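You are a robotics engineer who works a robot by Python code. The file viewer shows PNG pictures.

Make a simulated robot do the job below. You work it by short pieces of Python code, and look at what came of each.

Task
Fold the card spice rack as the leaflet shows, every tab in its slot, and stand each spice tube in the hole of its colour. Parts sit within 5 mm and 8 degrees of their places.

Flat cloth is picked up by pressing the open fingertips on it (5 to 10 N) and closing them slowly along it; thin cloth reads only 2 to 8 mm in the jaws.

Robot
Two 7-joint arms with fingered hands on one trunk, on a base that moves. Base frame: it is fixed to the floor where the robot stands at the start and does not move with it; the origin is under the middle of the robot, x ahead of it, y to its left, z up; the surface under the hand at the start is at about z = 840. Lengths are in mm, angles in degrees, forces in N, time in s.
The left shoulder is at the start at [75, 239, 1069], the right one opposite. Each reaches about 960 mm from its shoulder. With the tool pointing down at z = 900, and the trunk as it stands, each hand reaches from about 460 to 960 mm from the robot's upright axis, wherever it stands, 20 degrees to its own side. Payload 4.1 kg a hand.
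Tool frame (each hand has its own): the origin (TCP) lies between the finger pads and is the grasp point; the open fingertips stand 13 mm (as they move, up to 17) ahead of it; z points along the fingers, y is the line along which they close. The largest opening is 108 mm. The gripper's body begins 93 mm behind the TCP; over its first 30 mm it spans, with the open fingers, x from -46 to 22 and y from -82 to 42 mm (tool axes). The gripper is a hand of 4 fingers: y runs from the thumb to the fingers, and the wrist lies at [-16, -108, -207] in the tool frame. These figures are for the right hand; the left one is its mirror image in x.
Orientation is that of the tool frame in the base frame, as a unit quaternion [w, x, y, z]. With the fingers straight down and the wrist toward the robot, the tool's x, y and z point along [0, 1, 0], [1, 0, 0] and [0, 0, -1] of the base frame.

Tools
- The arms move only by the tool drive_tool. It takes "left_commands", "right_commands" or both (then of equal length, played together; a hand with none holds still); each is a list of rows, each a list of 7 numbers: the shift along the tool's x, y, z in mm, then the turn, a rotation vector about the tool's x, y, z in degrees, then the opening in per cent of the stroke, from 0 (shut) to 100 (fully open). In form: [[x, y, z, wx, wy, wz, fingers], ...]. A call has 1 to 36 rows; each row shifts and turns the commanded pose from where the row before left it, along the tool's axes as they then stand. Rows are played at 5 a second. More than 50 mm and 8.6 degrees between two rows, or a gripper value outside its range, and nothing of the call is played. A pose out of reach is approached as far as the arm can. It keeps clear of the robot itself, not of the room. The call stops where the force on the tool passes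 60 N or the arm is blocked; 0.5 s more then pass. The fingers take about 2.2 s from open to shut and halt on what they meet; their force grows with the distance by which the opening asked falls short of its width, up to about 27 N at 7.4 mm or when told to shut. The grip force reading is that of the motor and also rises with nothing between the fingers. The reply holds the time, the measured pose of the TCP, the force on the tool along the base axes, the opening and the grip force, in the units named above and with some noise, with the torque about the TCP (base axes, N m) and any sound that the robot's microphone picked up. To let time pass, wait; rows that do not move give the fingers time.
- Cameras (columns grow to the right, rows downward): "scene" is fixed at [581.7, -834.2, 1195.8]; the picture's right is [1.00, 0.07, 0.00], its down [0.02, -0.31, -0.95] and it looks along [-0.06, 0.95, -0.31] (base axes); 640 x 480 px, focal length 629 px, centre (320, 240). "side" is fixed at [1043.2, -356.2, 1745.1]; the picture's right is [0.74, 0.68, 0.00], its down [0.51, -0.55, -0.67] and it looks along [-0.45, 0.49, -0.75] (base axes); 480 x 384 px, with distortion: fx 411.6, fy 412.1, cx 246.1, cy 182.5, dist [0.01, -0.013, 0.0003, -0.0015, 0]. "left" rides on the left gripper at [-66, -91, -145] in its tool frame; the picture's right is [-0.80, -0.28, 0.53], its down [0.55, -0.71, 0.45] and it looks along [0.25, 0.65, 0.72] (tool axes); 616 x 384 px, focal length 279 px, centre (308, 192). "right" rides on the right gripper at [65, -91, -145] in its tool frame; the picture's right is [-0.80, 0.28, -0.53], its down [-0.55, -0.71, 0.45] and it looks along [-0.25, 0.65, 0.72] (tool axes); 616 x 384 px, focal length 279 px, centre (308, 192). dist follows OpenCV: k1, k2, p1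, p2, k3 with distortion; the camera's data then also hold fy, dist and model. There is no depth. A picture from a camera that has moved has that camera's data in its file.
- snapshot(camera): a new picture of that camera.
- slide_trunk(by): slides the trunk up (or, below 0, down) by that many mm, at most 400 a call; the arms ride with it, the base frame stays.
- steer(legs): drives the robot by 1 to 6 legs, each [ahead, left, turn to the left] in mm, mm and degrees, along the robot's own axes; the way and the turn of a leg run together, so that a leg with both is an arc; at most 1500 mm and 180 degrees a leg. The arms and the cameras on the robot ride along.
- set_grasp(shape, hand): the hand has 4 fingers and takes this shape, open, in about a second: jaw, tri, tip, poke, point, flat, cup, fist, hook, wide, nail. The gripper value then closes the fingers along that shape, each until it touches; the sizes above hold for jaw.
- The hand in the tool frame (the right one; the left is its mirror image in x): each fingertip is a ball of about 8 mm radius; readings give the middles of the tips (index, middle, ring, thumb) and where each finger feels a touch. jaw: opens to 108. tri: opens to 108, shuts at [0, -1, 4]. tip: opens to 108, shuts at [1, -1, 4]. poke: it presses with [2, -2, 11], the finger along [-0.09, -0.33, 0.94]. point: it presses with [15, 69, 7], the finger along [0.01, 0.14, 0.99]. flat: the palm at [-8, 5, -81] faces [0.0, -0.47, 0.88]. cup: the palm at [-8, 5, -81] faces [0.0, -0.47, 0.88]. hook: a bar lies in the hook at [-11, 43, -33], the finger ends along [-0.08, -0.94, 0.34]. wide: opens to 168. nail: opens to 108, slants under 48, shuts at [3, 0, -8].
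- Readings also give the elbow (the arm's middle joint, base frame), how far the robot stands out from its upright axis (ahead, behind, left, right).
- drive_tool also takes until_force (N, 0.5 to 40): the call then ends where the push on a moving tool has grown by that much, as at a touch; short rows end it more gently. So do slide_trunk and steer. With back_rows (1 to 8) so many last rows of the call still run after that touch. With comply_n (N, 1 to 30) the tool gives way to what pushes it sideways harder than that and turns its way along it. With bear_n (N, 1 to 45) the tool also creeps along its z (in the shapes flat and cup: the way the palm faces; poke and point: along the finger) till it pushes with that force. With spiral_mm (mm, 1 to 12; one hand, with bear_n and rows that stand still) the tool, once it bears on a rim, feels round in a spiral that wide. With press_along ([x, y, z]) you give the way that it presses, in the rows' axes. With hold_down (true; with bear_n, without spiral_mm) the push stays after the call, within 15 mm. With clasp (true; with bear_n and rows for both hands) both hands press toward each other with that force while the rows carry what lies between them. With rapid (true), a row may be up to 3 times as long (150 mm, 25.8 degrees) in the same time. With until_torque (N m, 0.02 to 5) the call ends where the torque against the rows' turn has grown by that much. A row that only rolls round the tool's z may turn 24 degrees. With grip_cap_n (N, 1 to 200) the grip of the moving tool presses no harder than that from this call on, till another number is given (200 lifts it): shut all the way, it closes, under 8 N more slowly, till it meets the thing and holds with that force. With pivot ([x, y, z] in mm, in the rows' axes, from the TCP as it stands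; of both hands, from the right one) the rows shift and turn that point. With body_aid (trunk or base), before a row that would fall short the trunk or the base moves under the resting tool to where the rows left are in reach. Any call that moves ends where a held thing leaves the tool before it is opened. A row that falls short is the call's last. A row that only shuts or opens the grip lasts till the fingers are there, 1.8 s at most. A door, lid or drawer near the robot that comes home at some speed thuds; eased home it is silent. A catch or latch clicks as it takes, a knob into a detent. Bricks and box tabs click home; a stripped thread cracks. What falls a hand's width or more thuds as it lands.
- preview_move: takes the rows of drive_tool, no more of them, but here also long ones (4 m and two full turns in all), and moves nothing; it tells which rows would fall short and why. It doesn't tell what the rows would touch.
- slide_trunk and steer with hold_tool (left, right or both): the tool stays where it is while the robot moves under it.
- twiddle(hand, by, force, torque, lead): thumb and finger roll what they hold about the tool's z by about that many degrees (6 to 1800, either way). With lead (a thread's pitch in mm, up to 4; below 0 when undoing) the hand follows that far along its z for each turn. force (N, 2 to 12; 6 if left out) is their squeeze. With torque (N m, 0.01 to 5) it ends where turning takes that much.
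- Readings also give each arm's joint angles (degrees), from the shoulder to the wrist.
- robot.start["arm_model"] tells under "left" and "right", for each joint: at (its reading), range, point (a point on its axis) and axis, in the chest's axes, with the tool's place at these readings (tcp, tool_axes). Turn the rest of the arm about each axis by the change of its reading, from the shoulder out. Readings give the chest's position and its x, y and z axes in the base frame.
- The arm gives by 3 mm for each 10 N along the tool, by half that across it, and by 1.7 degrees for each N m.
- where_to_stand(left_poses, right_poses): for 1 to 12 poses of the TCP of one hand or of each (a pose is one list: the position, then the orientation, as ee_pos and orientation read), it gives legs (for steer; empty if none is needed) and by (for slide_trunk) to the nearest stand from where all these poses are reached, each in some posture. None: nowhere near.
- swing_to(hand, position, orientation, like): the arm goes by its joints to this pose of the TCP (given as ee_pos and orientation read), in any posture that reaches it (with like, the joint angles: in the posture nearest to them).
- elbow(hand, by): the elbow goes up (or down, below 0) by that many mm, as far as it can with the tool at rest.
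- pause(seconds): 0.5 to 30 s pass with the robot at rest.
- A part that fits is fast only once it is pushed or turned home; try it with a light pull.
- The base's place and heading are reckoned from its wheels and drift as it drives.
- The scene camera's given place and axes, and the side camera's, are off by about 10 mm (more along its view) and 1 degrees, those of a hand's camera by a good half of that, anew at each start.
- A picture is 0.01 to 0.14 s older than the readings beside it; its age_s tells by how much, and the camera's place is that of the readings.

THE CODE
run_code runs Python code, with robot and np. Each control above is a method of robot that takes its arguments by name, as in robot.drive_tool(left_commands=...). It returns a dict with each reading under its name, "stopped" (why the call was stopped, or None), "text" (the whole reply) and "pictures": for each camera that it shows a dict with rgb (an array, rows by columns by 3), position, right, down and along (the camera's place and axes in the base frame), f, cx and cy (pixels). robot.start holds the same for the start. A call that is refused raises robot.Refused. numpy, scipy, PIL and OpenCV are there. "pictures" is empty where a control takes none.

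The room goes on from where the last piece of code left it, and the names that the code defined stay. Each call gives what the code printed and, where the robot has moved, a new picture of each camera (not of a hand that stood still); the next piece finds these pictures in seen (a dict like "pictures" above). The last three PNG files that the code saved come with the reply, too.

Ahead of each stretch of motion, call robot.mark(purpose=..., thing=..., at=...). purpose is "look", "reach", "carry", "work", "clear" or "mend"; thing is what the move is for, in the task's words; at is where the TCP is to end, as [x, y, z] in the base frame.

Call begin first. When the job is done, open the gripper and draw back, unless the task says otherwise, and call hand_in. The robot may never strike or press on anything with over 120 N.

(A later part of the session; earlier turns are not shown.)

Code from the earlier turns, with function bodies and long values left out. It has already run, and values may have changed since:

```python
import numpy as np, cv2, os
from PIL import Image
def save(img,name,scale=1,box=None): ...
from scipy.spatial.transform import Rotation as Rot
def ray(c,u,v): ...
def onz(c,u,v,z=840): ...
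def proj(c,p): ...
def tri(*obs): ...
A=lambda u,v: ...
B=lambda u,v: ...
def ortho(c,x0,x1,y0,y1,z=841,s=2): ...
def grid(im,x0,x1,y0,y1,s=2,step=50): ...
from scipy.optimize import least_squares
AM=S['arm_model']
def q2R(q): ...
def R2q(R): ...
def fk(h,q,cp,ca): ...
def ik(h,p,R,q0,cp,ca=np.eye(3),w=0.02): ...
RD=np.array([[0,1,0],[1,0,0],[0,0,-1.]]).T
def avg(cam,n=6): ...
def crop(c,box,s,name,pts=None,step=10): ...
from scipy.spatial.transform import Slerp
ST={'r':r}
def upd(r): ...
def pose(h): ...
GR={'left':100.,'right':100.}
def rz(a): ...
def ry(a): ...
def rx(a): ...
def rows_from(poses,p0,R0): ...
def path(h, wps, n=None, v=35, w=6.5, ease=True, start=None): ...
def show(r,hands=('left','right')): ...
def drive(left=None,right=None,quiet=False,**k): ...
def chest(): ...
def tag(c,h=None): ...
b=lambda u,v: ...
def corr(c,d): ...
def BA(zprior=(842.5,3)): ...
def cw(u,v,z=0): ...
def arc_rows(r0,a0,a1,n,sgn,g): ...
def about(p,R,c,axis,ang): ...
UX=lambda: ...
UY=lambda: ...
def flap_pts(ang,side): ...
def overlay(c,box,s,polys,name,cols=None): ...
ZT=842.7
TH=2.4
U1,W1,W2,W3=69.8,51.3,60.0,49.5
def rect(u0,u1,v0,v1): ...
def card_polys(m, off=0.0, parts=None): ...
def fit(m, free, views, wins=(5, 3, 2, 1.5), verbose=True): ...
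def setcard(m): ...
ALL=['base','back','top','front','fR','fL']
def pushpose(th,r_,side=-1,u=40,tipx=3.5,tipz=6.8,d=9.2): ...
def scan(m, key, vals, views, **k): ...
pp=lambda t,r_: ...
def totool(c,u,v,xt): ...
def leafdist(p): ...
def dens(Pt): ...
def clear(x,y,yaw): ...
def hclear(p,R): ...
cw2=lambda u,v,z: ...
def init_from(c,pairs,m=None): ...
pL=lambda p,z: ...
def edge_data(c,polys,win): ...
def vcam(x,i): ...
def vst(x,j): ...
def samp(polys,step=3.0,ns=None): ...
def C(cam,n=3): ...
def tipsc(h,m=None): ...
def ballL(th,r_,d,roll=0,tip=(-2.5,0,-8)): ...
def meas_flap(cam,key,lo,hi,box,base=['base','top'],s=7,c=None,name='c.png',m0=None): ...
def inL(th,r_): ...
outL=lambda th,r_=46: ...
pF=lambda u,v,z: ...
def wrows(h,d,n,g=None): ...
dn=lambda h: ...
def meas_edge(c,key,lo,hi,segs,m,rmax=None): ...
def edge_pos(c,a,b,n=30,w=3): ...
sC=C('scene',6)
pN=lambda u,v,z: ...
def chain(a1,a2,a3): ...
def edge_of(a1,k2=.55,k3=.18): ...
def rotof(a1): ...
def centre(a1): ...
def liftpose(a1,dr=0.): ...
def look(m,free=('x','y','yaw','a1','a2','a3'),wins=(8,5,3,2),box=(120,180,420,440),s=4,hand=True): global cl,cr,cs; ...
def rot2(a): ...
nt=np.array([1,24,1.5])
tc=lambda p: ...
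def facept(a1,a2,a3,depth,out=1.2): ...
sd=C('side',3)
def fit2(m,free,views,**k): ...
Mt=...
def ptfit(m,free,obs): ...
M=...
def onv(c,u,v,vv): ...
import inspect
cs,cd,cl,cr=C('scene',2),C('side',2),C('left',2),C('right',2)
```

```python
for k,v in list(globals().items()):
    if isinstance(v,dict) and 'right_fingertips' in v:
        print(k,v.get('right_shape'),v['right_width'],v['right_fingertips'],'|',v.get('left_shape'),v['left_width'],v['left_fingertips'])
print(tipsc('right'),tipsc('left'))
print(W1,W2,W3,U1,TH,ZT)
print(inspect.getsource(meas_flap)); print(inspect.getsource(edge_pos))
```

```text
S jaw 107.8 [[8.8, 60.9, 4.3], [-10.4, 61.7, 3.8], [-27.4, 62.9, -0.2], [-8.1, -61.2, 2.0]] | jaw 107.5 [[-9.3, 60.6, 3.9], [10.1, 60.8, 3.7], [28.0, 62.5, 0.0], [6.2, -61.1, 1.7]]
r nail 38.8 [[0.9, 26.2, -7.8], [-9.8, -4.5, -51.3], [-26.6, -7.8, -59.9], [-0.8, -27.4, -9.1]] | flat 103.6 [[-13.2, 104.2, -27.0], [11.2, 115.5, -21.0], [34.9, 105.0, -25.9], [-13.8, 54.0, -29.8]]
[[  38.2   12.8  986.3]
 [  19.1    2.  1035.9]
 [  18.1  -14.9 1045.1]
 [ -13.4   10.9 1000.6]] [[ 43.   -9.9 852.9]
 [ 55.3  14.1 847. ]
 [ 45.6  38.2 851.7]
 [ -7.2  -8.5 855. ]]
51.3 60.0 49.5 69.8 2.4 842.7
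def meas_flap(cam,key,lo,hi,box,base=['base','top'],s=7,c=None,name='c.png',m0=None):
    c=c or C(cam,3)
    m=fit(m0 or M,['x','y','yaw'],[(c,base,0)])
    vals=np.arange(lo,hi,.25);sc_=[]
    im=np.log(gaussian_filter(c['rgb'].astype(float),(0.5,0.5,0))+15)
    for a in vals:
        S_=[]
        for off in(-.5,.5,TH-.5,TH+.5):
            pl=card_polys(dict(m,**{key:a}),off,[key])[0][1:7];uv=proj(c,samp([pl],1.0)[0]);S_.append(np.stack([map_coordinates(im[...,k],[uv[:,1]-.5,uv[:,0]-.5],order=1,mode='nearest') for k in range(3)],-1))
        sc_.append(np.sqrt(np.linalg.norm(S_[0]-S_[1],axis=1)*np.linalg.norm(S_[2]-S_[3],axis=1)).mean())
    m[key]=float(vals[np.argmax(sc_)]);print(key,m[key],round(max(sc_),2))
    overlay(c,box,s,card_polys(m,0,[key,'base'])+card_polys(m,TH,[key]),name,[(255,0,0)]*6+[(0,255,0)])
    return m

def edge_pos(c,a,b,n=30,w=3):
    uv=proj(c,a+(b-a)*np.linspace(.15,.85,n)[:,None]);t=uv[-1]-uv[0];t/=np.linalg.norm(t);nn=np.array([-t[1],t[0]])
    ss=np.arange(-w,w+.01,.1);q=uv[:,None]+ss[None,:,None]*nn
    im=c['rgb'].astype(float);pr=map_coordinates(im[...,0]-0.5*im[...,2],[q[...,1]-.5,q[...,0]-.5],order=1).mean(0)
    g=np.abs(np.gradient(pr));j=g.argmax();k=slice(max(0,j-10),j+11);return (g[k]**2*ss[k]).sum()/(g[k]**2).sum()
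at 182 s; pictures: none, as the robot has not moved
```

```python
def itip(g): return np.array([np.interp(g,[35,46,100],c) for c in ([0.9,3,8.8],[26.2,32,60.9],[-7.8,1,4.3])])
def ttip(g): return np.array([np.interp(g,[35,46,100],c) for c in ([-0.8,-2,-8],[-27.4,-33,-61.2],[-9.1,0,2])])
def ballpt(a1,a2,a3,L,out):
    ch=chain(a1,a2,a3)
    if L>W2: a=np.radians(a1+a2+a3);b=ch[2];l=L-W2
    else: a=np.radians(a1+a2);b=ch[1];l=L
    return b+l*np.array([np.cos(a),np.sin(a)])+out*np.array([np.sin(a),-np.cos(a)])
p0,R0=pose('right');print(ballpt(90.9,19.8,6.1,97,8.5))
N=22;poses=[]
for i in range(1,N+1):
    t=i/N;t=0.55*t+0.45*(3*t*t-2*t**3)
    a2=np.interp(t,[0,0.5,1],[19.8,38,50]);L=np.interp(t,[0,0.25,1],[98,92,51]);a3=np.interp(L,[60,98],[1,6.1]);g=np.interp(t,[0,0.55,1],[35,90,90])
    out=np.interp(t,[0,0.2],[8.6,9.2]);v=np.interp(t,[0,1],[12.8,-15.5]);yw=np.interp(t,[0,1],[0,15]);pt=np.interp(t,[0,1],[14,14])
    u,z=ballpt(90.9,a2,a3,L,out);R=rz(M['yaw']+yw)@ry(pt)@RD;p=cw(u,v,z)-R@itip(g);poses.append((p,R,g))
    ch=chain(90.9,a2,a3);e=R.T@(cw(ch[3][0],v,ch[3][1])-p)
    print(i,round(a2),round(L),round(g),tc(p).round(0),'thumb',tc(p+R@ttip(g)).round(0),'edge(tool)',e.round(0),'edge',ch[3].round(0))
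rows=rows_from(poses,p0,R0)
print(np.round(rows,1)[:4])
print(robot.preview_move(right_commands=rows)['text'])
```

```text
[ 38.7 985.8]
1 21 97 38 [  9.  10. 987.] thumb [ -17.    9. 1000.] edge(tool) [ 2. 13. -9.] edge [ 24. 992.]
2 22 97 41 [  7.   9. 989.] thumb [ -22.    7. 1000.] edge(tool) [ 2. 14. -6.] edge [ 22. 991.]
3 23 96 45 [  4.   6. 990.] thumb [-27.   4. 999.] edge(tool) [ 3. 15. -4.] edge [ 20. 990.]
4 25 95 49 [  0.   4. 990.] thumb [-33.   1. 999.] edge(tool) [ 4. 17. -3.] edge [ 17. 989.]
5 27 94 53 [ -4.   2. 989.] thumb [-39.  -2. 998.] edge(tool) [ 5. 18. -3.] edge [ 14. 988.]
6 28 92 58 [ -8.  -0. 988.] thumb [-46.  -6. 997.] edge(tool) [ 5. 20. -3.] edge [ 12. 986.]
7 30 90 63 [-11.  -3. 986.] thumb [-52. -10. 996.] edge(tool) [ 6. 21. -3.] edge [  9. 984.]
8 32 87 69 [-15.  -6. 983.] thumb [-58. -14. 993.] edge(tool) [ 7. 21. -4.] edge [  6. 982.]
9 34 84 74 [-18.  -9. 981.] thumb [-63. -19. 991.] edge(tool) [ 8. 21. -5.] edge [  3. 980.]
10 36 81 79 [-21. -12. 978.] thumb [-69. -23. 989.] edge(tool) [10. 22. -6.] edge [  1. 978.]
11 38 78 85 [-23. -15. 975.] thumb [-74. -28. 987.] edge(tool) [11. 22. -6.] edge [ -2. 976.]
12 39 75 90 [-25. -18. 973.] thumb [-78. -33. 985.] edge(tool) [12. 22. -7.] edge [ -4. 975.]
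13 41 72 90 [-24. -21. 970.] thumb [-77. -36. 982.] edge(tool) [13. 19. -8.] edge [ -5. 973.]
14 42 69 90 [-23. -23. 967.] thumb [-75. -39. 979.] edge(tool) [14. 17. -9.] edge [ -7. 972.]
15 43 66 90 [-22. -25. 964.] thumb [-74. -42. 976.] edge(tool) [ 15.  14. -10.] edge [ -8. 970.]
16 44 64 90 [-20. -27. 961.] thumb [-73. -45. 973.] edge(tool) [ 16.  12. -11.] edge [-10. 969.]
17 46 61 90 [-19. -29. 959.] thumb [-71. -47. 971.] edge(tool) [ 17.   9. -11.] edge [-11. 967.]
18 47 59 90 [-18. -31. 956.] thumb [-70. -50. 968.] edge(tool) [ 18.   7. -12.] edge [-12. 966.]
19 48 56 90 [-17. -33. 954.] thumb [-68. -52. 966.] edge(tool) [ 19.   5. -12.] edge [-14. 965.]
20 49 54 90 [-16. -34. 952.] thumb [-67. -54. 964.] edge(tool) [ 20.   3. -12.] edge [-15. 963.]
21 49 53 90 [-15. -36. 950.] thumb [-66. -56. 962.] edge(tool) [ 20.   1. -12.] edge [-16. 962.]
22 50 51 90 [-14. -37. 949.] thumb [-65. -57. 961.] edge(tool) [ 21.   0. -12.] edge [-17. 961.]
[[-1.4 -2.4 -1.3 -0.1 -0.1 -0.2 37.8]
 [-1.8 -2.8 -1.  -0.  -0.1 -0.5 41. ]
 [-2.  -3.1 -1.2 -0.  -0.1 -0.5 44.8]
 [-2.  -3.4  0.9  0.  -0.2 -0.6 48.9]]
every row is in reach
right fingertips at the last pose, as now bent (base frame): [[362.0, -215.0, 952.0], [351.0, -235.0, 1001.0], [359.0, -250.0, 1011.0], [319.0, -245.0, 966.0]]
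at 182 s; pictures: scene, side
```

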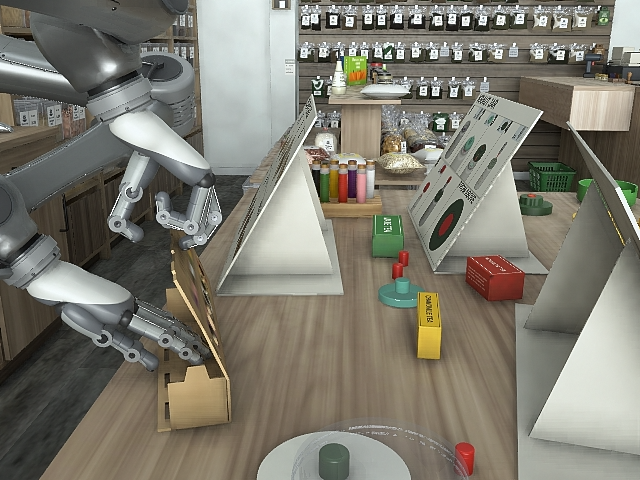

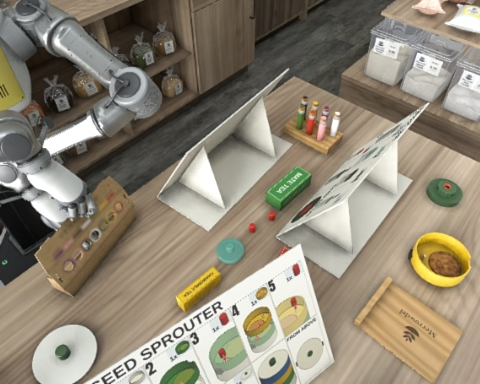

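```python
robot.mark(purpose='work',thing='top of the spice rack',at=poses[-1][0].tolist())
r=drive(right=rows,until_force=9)
print(r['right_fingertips'],r['right_touch'],r['left_ft_force']);print(tipsc('right'))
cs,cd,cl,cr=C('scene',2),C('side',2),C('left',2),C('right',2)
M2=fit(dict(M,a2=50,a3=2),['x','y','yaw','a1','a2','a3'],[(cs,ALL,0),(cl,['base'],0)],wins=(8,5,3,2))
overlay(cs,(90,220,290,440),5,card_polys(M2,0,ALL),'a.png',[(255,0,0)]);crop(cd,(10,160,160,310),6,'b.png')
Image.fromarray(np.vstack([cl['rgb'],cr['rgb']]).astype(np.uint8)).resize((1232,1536)).save('c.png')
```

```text
t 186.5 stopped None
right [ 339.3 -230.5  950.7] z [-0.2, -0.13, -0.97] F [0.4, 0.9, 3.5] w 98.8 g 0.1 elbow [219.7, -587.1, 1243.0] q [87.7, 52.6, -81.6, 106.0, -100.0, 63.5, -137.3]
   tips [[385.6, -200.4, 932.2], [351.2, -234.4, 1001.6], [359.2, -249.1, 1010.8], [296.8, -265.8, 960.3]]
  > left_still pressing with: 12
  > left_touch: [-, [13.0, 115.5, -15.5], -, -]
  > right_touch: [[0.9, 54.9, 8.5], -, -, -]
  > right joints allow a turn about the tool's z of: [350.0, -20.0]
[[0.6, 58.1, 4.7], [-9.8, -4.5, -51.3], [-26.6, -7.8, -59.9], [-7.0, -55.5, 3.9]] [[0.9, 54.9, 8.5], None, None, None] [-2.7, -0.8, 10.8]
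[[  39.5  -21.1  932.2]
 [  -3.6  -43.  1001.6]
 [  -0.5  -59.5 1010.8]
 [ -65.   -56.4  960.3]]
{'x': 342.68, 'y': -194.15, 'yaw': 17.44, 'a1': 91.7, 'a2': 41.39, 'a3': 4.52} n [408, 83] med 0.51
at 187 s; pictures: scene, right, side, a.png, b.png, c.png
```

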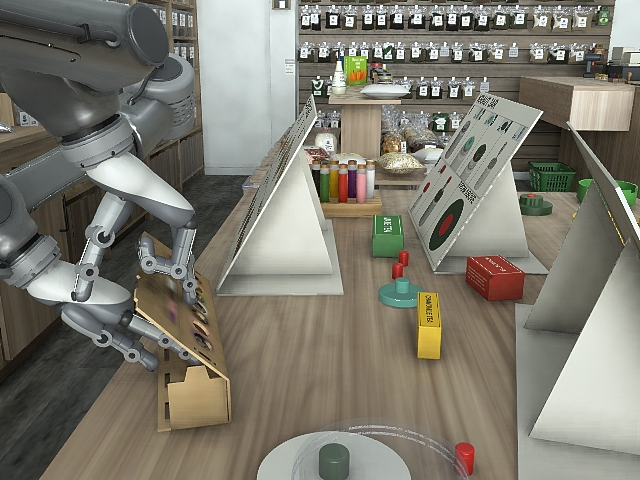

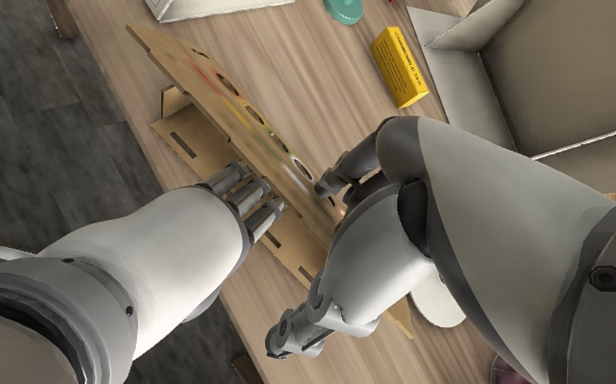

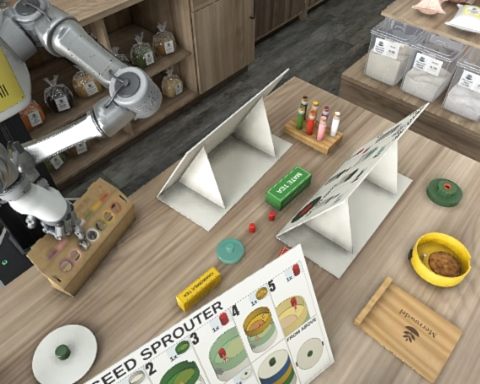

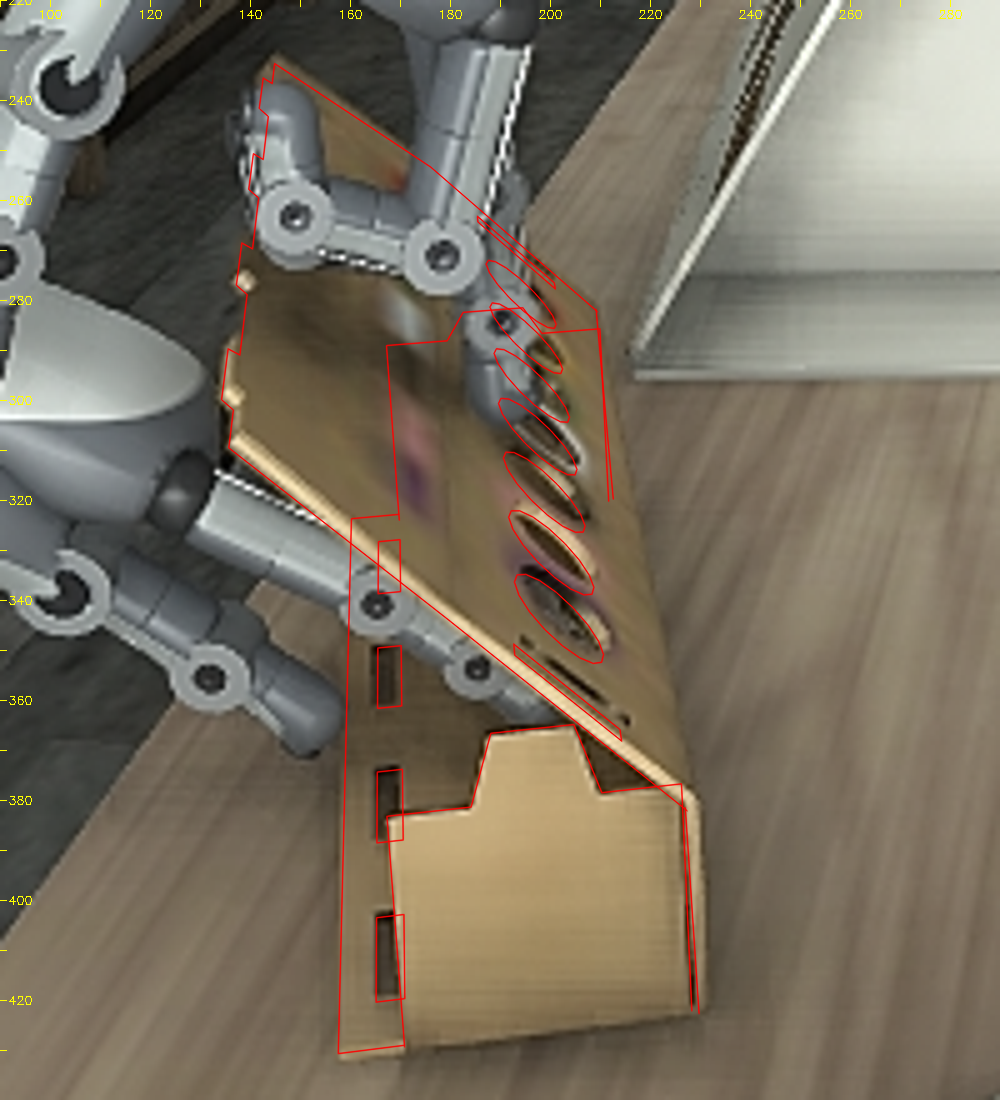

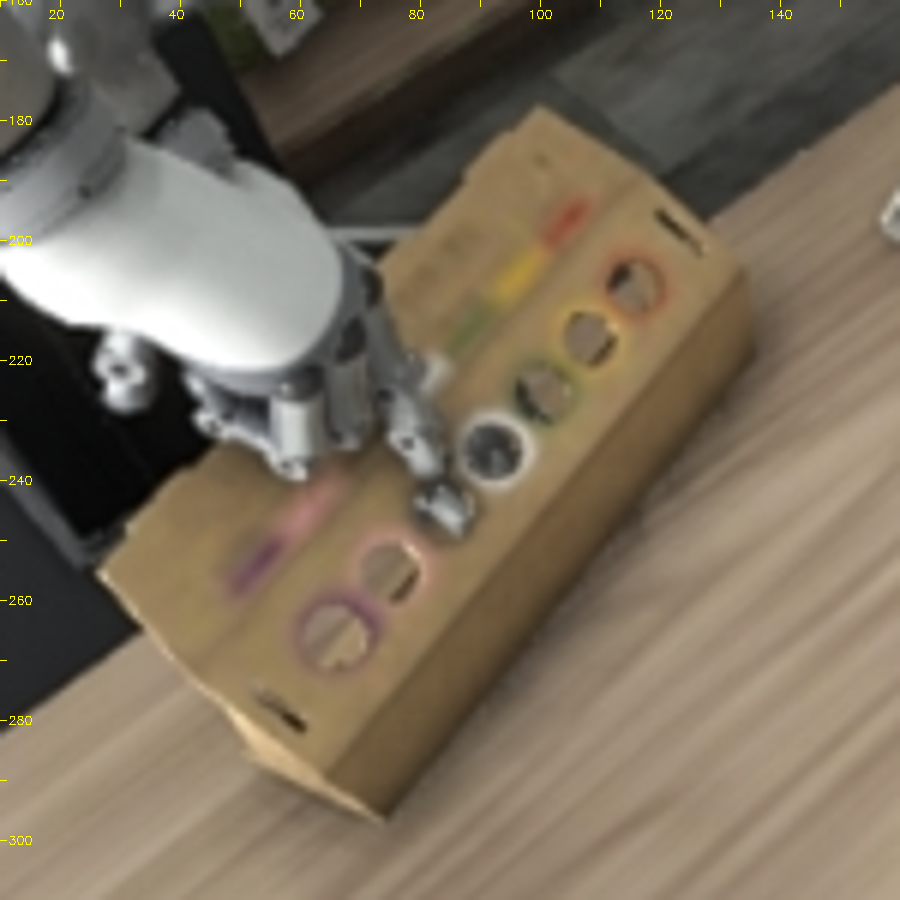

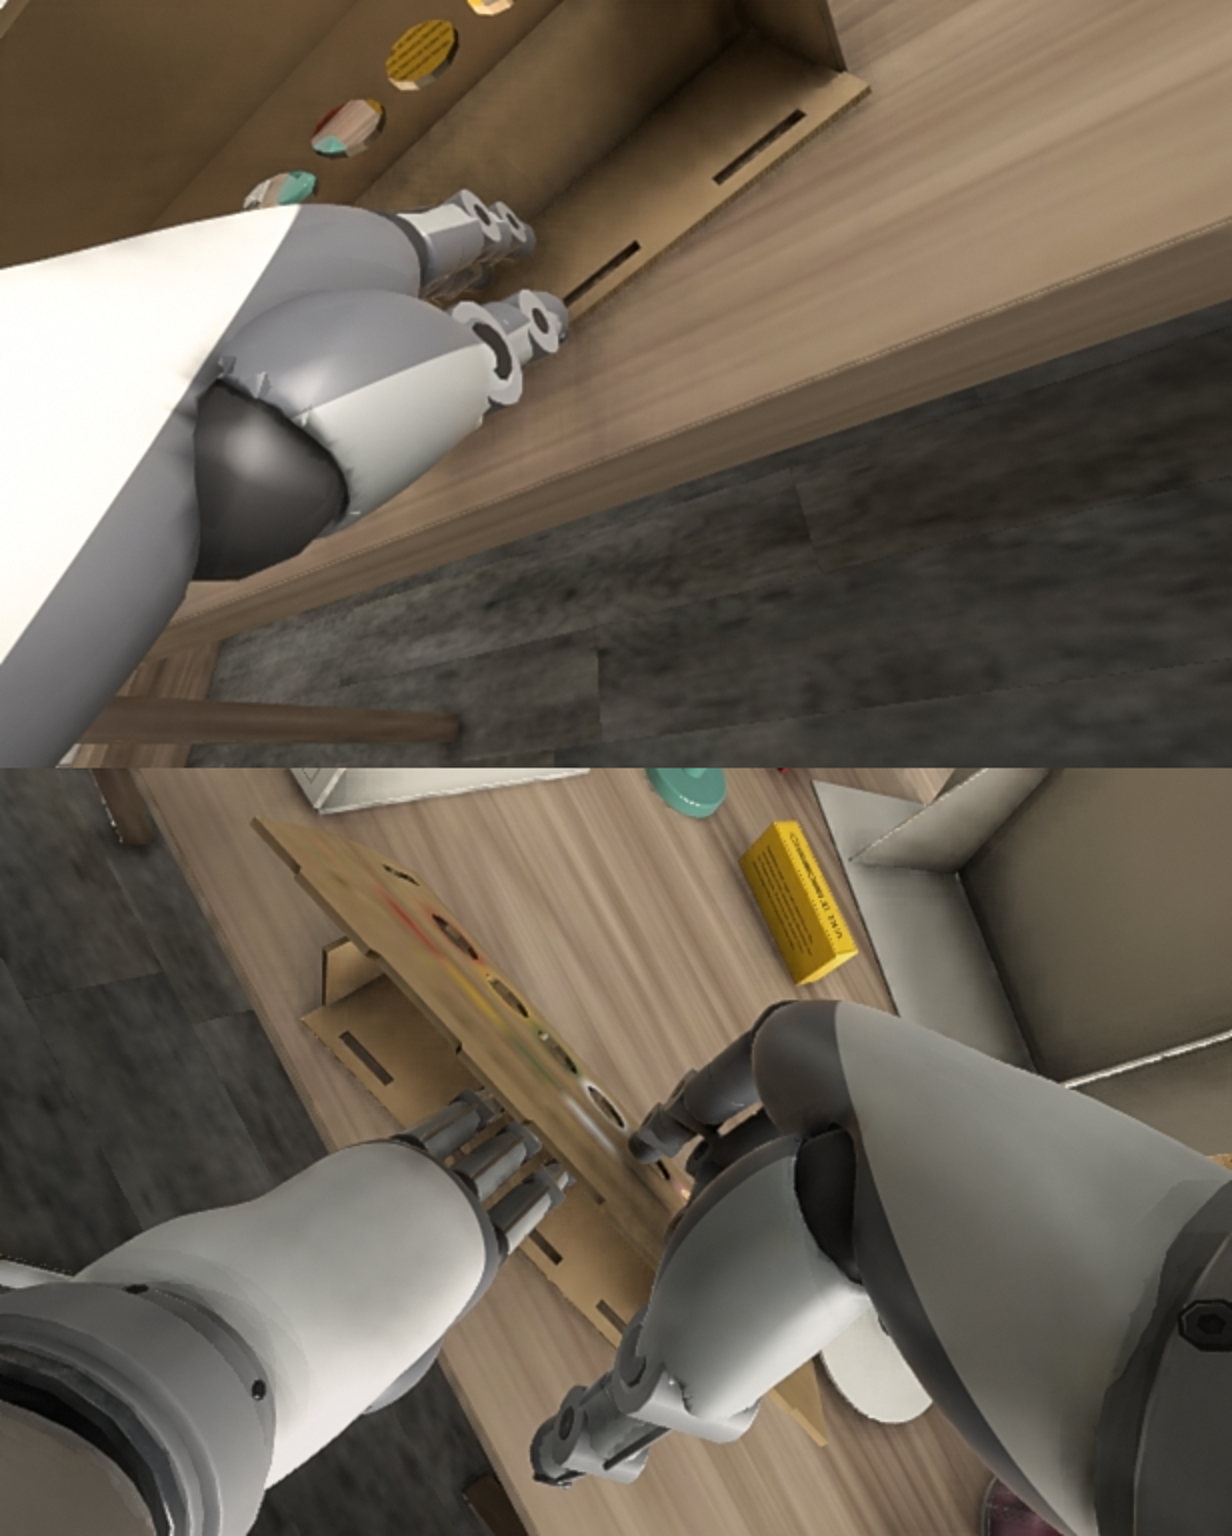

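```python
M.update(a1=91.0,a2=42.0,a3=4.0)
def arc_rows(h,d_ang,n,tipi=0,extra=(0,0,0),dpitch=0,c2=None):
    p0,R0=pose(h);t=np.array(ST['r'][h+'_fingertips'][tipi]);tp=p0+R0@t
    c2=cw(69.0,0,892.8) if c2 is None else c2;ax=-UY();out=[]
    for i in range(1,n+1):
        s=i/n;s=0.55*s+0.45*(3*s*s-2*s**3)
        q,_=about(tp,R0,c2,ax,d_ang*s);q=q+s*(rz(M['yaw'])@np.array(extra,float))
        R=Rot.from_rotvec(np.radians(dpitch*s)*UY()).as_matrix()@R0
        out.append((q-R@t,R,GR[h]))
    print('tip end',tc(q).round(1))
    return rows_from(out,p0,R0),out[-1][0]
print(UY())
rows,pe=arc_rows('right',20,8,extra=(-0.5,0,0))
robot.mark(purpose='work',thing='top of the spice rack',at=pe.tolist())
r=drive(right=rows+[[0]*6+[90]]*2,until_force=3.5)
print(r['right_touch'],r['left_ft_force'],r.get('right_mean force'));print(tipsc('right'))
cs,cd,cl,cr=C('scene',2),C('side',2),C('left',2),C('right',2)
M2=fit(dict(M,a2=61,a3=3),['x','y','yaw','a1','a2','a3'],[(cs,ALL,0),(cl,['base'],0)],wins=(8,5,3,2))
overlay(cs,(100,260,260,440),6,card_polys(M2,0,ALL),'a.png',[(255,0,0)]);crop(cd,(10,160,160,310),6,'b.png');crop(cs,(150,320,250,440),10,'c.png')
```

```text
[-0.3  1.   0. ]
tip end [ 27.3 -21.1 919.7]
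t 188.8 stopped None
right [ 327.8 -234.3  938.9] z [-0.2, -0.13, -0.97] F [2.3, 1.1, 1.4] w 96.7 g 0.1 elbow [214.8, -594.5, 1242.3] q [86.8, 53.1, -82.2, 108.4, -102.0, 63.1, -135.0]
   tips [[372.3, -206.8, 922.1], [339.7, -238.1, 989.8], [347.8, -252.8, 999.0], [285.2, -269.5, 948.6]]
  > left_mean force: [-3.19, -0.14, 10.89]
  > left_still pressing with: 12
  > left_touch: [-, [11.9, 115.1, -16.1], -, -]
  > right_mean force: [2.37, 1.43, 1.81]
  > right_touch: [[0.7, 53.9, 9.9], -, -, -]
  > right joints allow a turn about the tool's z of: [350.0, -20.0]
[[0.7, 53.9, 9.9], None, None, None] [-3.5, 1.3, 11.9] [2.37, 1.43, 1.81]
[[ 24.8 -23.1 922.1]
 [-15.7 -43.1 989.8]
 [-12.6 -59.6 999. ]
 [-77.2 -56.4 948.6]]
{'x': 342.74, 'y': -194.0, 'yaw': 17.45, 'a1': 92.67, 'a2': 60.66, 'a3': 1.76} n [423, 83] med 0.5
at 189 s; pictures: scene, right, side, a.png, b.png, c.png
```

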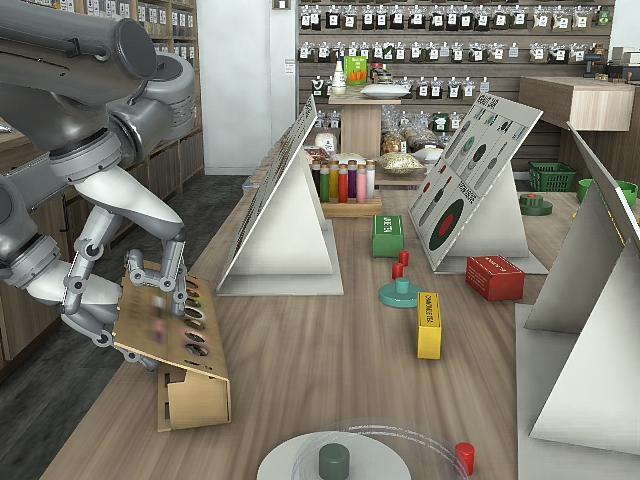

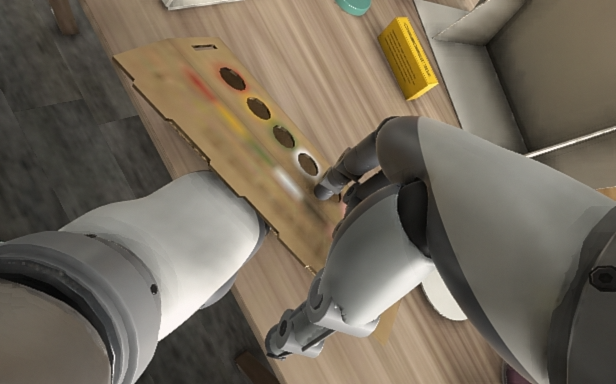

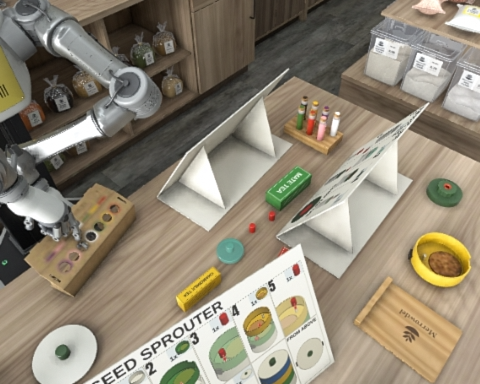

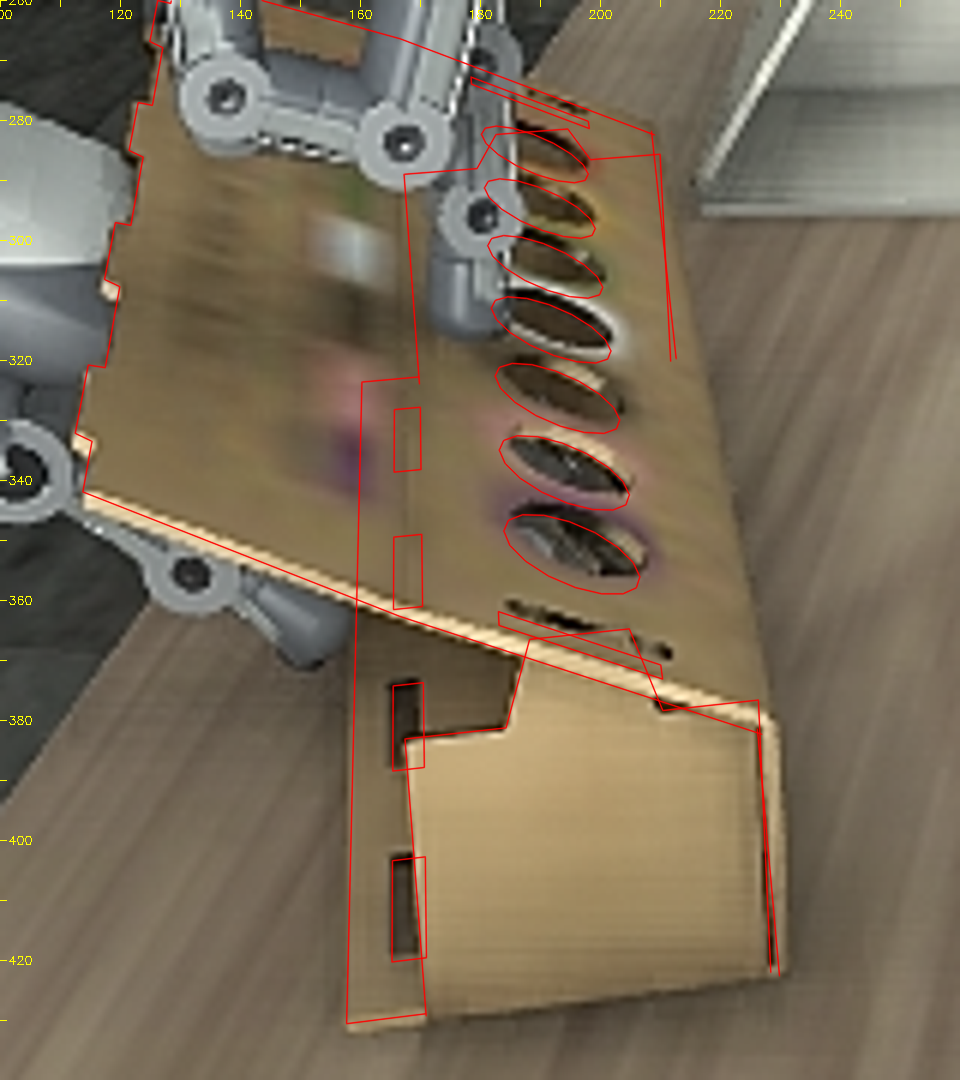

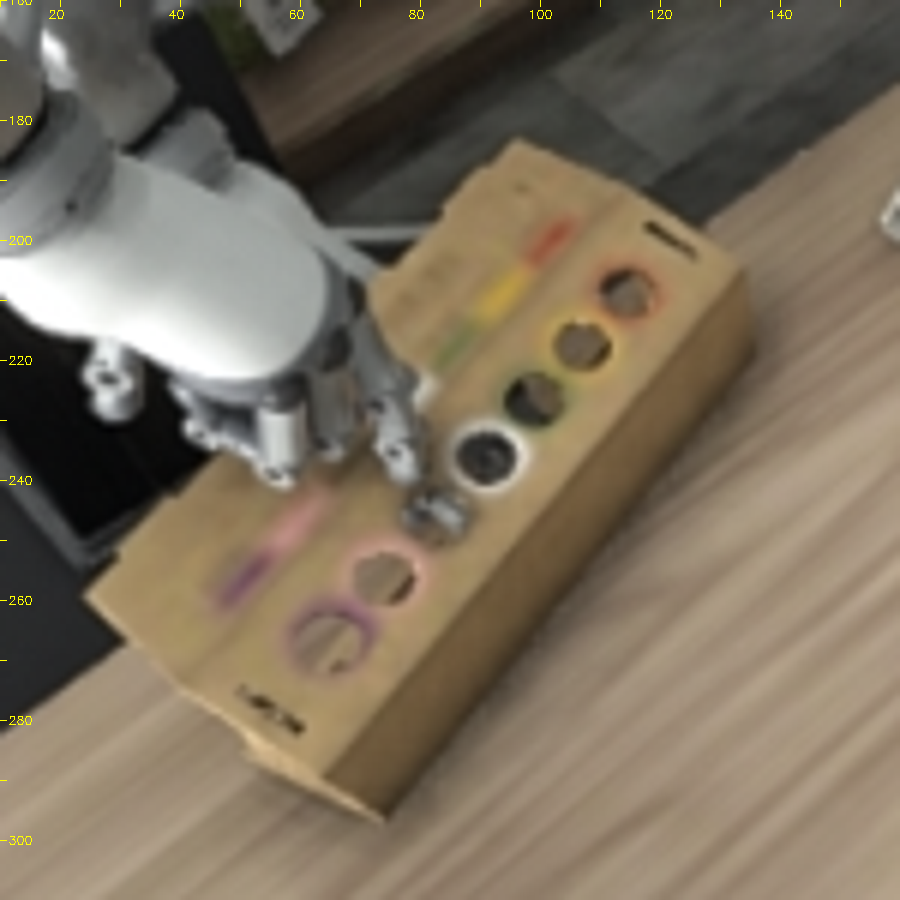

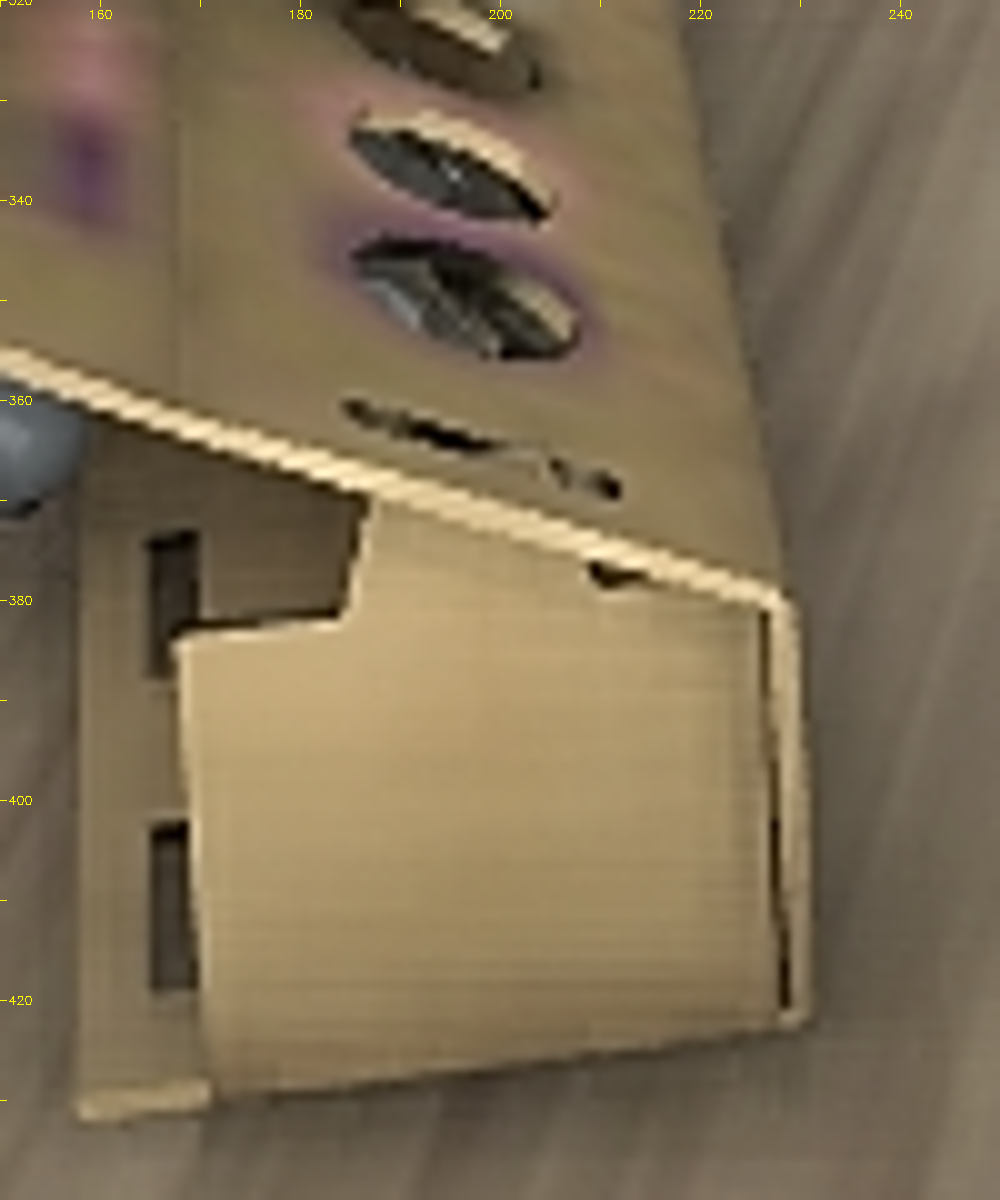

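```python
M.update(a1=91.0,a2=61.5,a3=2.0)
pl,Rl=pose('left');print(tc(pl))
for du,dv,dz in [(-115,0,10),(-115,30,10),(-115,45,40),(-80,45,70),(-55,45,10)]:
    rows=path('left',[(pl+[0,0,4]-4*UX(),Rl,100),(pl+rz(M['yaw'])@[du,dv,dz],Rl,100)],v=20)
    print(du,dv,dz,robot.preview_move(left_commands=rows)['text'])
print(AM['left']['range'])
```

```text
[-60.2   7.  824.4]
-115 0 10 every row is in reach
left fingertips at the last pose, as now bent (base frame): [[277.0, -225.0, 859.0], [281.0, -198.0, 853.0], [266.0, -178.0, 858.0], [230.0, -239.0, 864.0]]
-115 30 10 every row is in reach
left fingertips at the last pose, as now bent (base frame): [[268.0, -196.0, 859.0], [272.0, -169.0, 853.0], [257.0, -149.0, 858.0], [221.0, -210.0, 864.0]]
-115 45 40 every row is in reach
left fingertips at the last pose, as now bent (base frame): [[265.0, -181.0, 889.0], [269.0, -154.0, 883.0], [254.0, -135.0, 888.0], [217.0, -195.0, 894.0]]
-80 45 70 every row is in reach
left fingertips at the last pose, as now bent (base frame): [[300.0, -170.0, 918.0], [304.0, -143.0, 911.0], [288.0, -124.0, 917.0], [252.0, -184.0, 922.0]]
-55 45 10 every row is in reach
left fingertips at the last pose, as now bent (base frame): [[321.0, -164.0, 857.0], [325.0, -137.0, 850.0], [310.0, -117.0, 856.0], [273.0, -178.0, 861.0]]
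[[-66.0, 170.0], [-23.0, 147.0], [-147.0, 147.0], [2.0, 144.0], [-164.0, 164.0], [-115.0, 115.0], [-172.0, 172.0]]
at 189 s; pictures: scene, side
```

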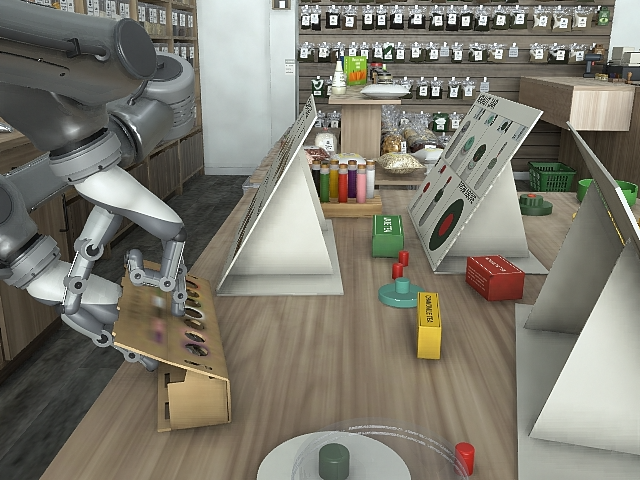

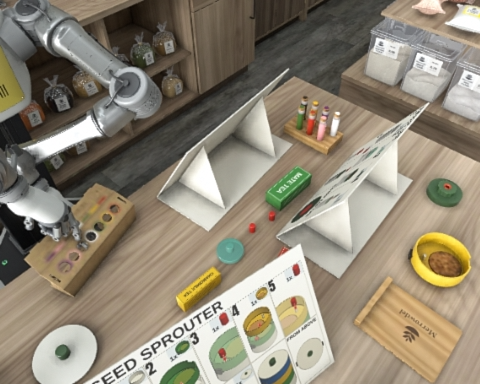

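```python
pl,Rl=pose('left')
robot.mark(purpose='clear',thing='base of the spice rack',at=(pl+rz(M['yaw'])@[-115,40,12]).tolist())
rr=wrows('right',(1.5*UX()+[0,0,-1.0])/3,3)
r=drive(left=wrows('left',[0,0,0.3],1)+wrows('left',[0,0,3.3],2),right=rr)
print(tipsc('left'),tipsc('right')[0],r['left_touch'],r['right_touch'])
```

```text
t 189.9 stopped None
left [ 283.4 -204.   829.9] z [-0.0, -0.0, -1.0] F [1.2, -0.6, 5.2] w 103.6 g 0.1 elbow [265.9, 98.1, 1133.1] q [80.6, 23.4, -100.5, 125.1, 42.3, -99.3, 139.5]
   tips [[387.5, -189.2, 856.6], [390.0, -163.7, 850.1], [375.6, -142.6, 855.4], [339.2, -203.0, 859.6]]
right [ 328.9 -234.5  938.7] z [-0.2, -0.13, -0.97] F [-0.7, 0.2, 3.9] w 100.6 g 0.0 elbow [213.1, -591.8, 1240.5] q [86.7, 53.1, -82.1, 108.3, -102.0, 63.0, -135.1]
   tips [[372.8, -207.5, 920.7], [340.9, -238.4, 989.6], [348.9, -253.2, 998.8], [286.3, -269.7, 948.3]]
  > left_touch: [-, [11.5, 113.9, -13.1], -, -]
  > right_touch: [[1.2, 53.3, 11.4], -, -, -]
  > left joints allow a turn about the tool's z of: [140.0, -40.0]
  > right joints allow a turn about the tool's z of: [350.0, -20.0]
[[ 44.6 -11.  856.6]
 [ 54.8  12.4 850.1]
 [ 47.5  37.  855.4]
 [ -5.5  -9.5 859.6]] [ 25.  -24.  920.7] [None, [11.5, 113.9, -13.1], None, None] [[1.2, 53.3, 11.4], None, None, None]
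at 190 s; pictures: scene, right, left, side
```

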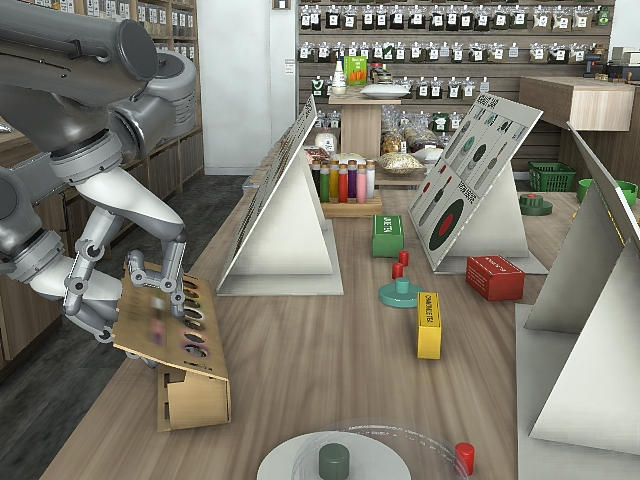

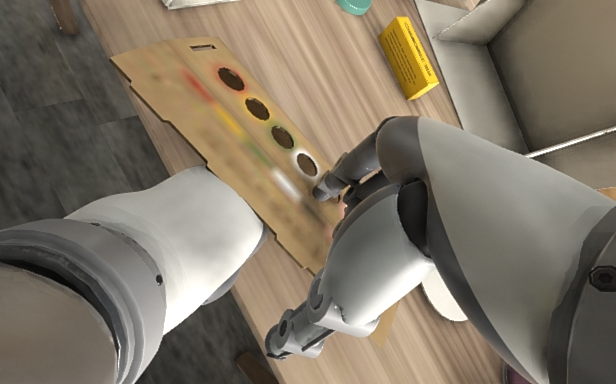

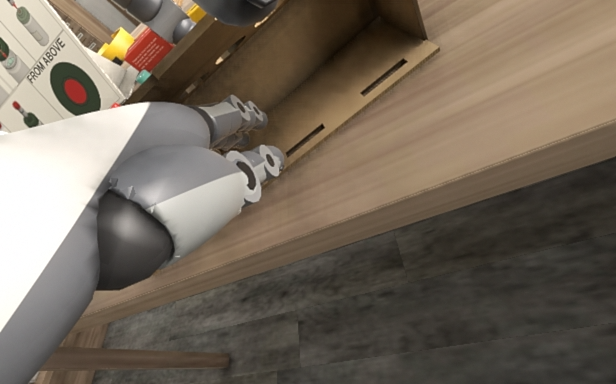

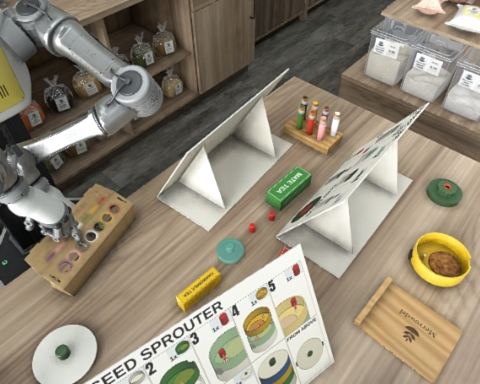

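```python
pl,Rl=pose('left')
p1,R1_=about(pl,Rl,cw(-25,14,850),UY(),-4.5);p1=p1+[0,0,0.5]
w=[(p1,R1_,100),(p1+rz(M['yaw'])@[-40,8,0],R1_,100),(p1+rz(M['yaw'])@[-118,42,8],R1_,100)]
poses=[(pl+(p1-pl)*s,Slerp([0,1],Rot.from_matrix([Rl,R1_]))(s).as_matrix(),100) for s in(0.5,1)]
rows=rows_from(poses,pl,Rl)+path('left',w[1:],v=22,start=(p1,R1_))
print(len(rows),robot.preview_move(left_commands=rows)['text'])
rr=wrows('right',(-0.7*UX())/2,2)
r=drive(left=rows,right=rr)
print(tipsc('left'),tipsc('right')[0],r['left_touch'],r['right_touch'])
cs,cd,cl,cr=C('scene',2),C('side',2),C('left',2),C('right',2)
M2=fit(dict(M,a2=62,a3=2),['x','y','yaw','a1','a2','a3'],[(cs,ALL,0),(cl,['base'],0)],wins=(8,5,3,2))
overlay(cs,(100,260,260,440),6,card_polys(M2,0,ALL),'a.png',[(255,0,0)]);crop(cl,(150,0,450,200),4,'b.png');crop(cr,(150,20,290,120),8,'c.png')
```

```text
10 every row is in reach
left fingertips at the last pose, as now bent (base frame): [[261.0, -186.0, 868.0], [264.0, -160.0, 862.0], [250.0, -139.0, 867.0], [213.0, -200.0, 869.0]]
t 192.4 stopped None
left [ 158.6 -200.2  836.5] z [0.05, 0.02, -1.0] F [0.8, -1.1, -1.2] w 103.6 g 0.0 elbow [266.2, 21.4, 1138.2] q [84.7, 12.1, -108.3, 139.9, 47.7, -112.7, 164.7]
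   tips [[261.1, -186.1, 869.1], [264.1, -158.1, 863.7], [249.3, -139.4, 868.1], [212.7, -199.8, 869.2]]
right [ 328.7 -234.6  938.6] z [-0.2, -0.13, -0.97] F [0.7, 1.4, 2.3] w 96.0 g 0.2 elbow [217.9, -593.5, 1243.2] q [86.5, 53.0, -82.3, 108.3, -102.3, 62.9, -134.9]
   tips [[372.5, -207.7, 920.5], [340.7, -238.4, 989.5], [348.8, -253.2, 998.7], [286.1, -269.8, 948.3]]
  > right_touch: [[1.0, 51.7, 11.0], -, -, -]
  > left joints allow a turn about the tool's z of: [180.0, -10.0]
  > right joints allow a turn about the tool's z of: [350.0, -20.0]
Traceback (most recent call last):
  File "code82", line 9, in <module>
    print(tipsc('left'),tipsc('right')[0],r['left_touch'],r['right_touch'])
                                          ~^^^^^^^^^^^^^^
KeyError: 'left_touch'
at 192 s; pictures: scene, right, left, side
```

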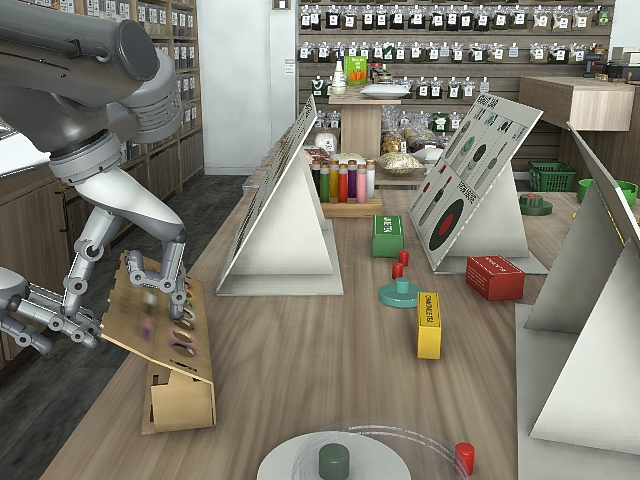

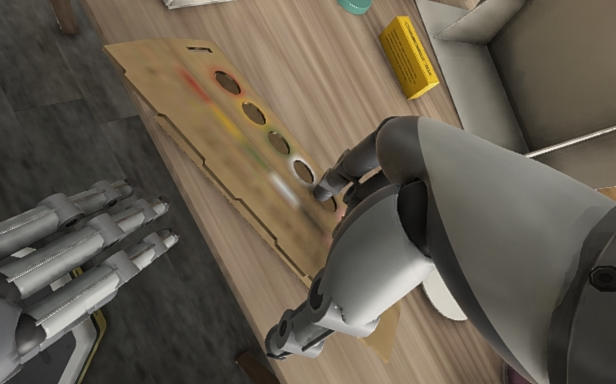

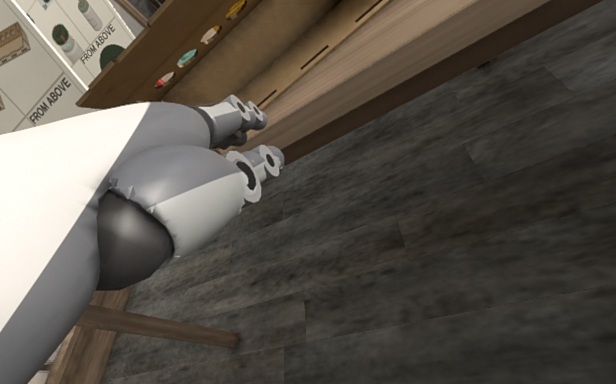

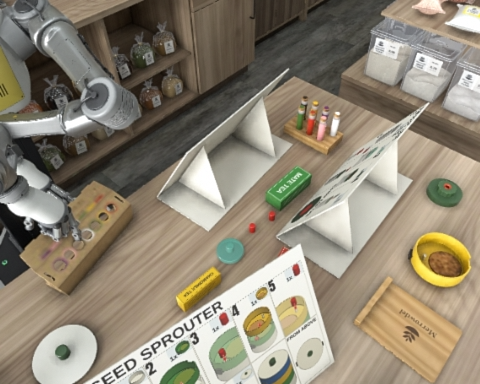

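```python
cs,cd,cl,cr=C('scene',2),C('side',2),C('left',2),C('right',2)
M2=fit(dict(M,x=M['x']-12,y=M['y']-4,a1=89,a2=60,a3=2),['x','y','yaw','a1','a2','a3'],[(cs,ALL,0)],wins=(10,6,3,2))
M2=fit(M2,['x','y','yaw','a1','a2','a3'],[(cs,ALL,0),(cr,['top','front'],TH)],wins=(4,3,2))
overlay(cs,(90,260,250,440),6,card_polys(M2,0,ALL),'a.png',[(255,0,0)]);crop(cs,(130,320,230,440),10,'b.png');overlay(cr,(90,20,400,380),3,card_polys(M2,TH,ALL),'c.png',[(255,0,0)])
print(tipsc('right',M2))
```

```text
{'x': 330.42, 'y': -196.74, 'yaw': 16.28, 'a1': 91.4, 'a2': 56.14, 'a3': 7.73} n [402] med 0.53
{'x': 330.19, 'y': -196.54, 'yaw': 16.37, 'a1': 91.39, 'a2': 57.25, 'a3': 2.9} n [401, 197] med 0.39
[[ 37.5 -22.6 920.5]
 [ -1.7 -43.2 989.5]
 [  1.8 -59.6 998.7]
 [-62.9 -57.8 948.3]]
at 192 s; pictures: a.png, b.png, c.png
```

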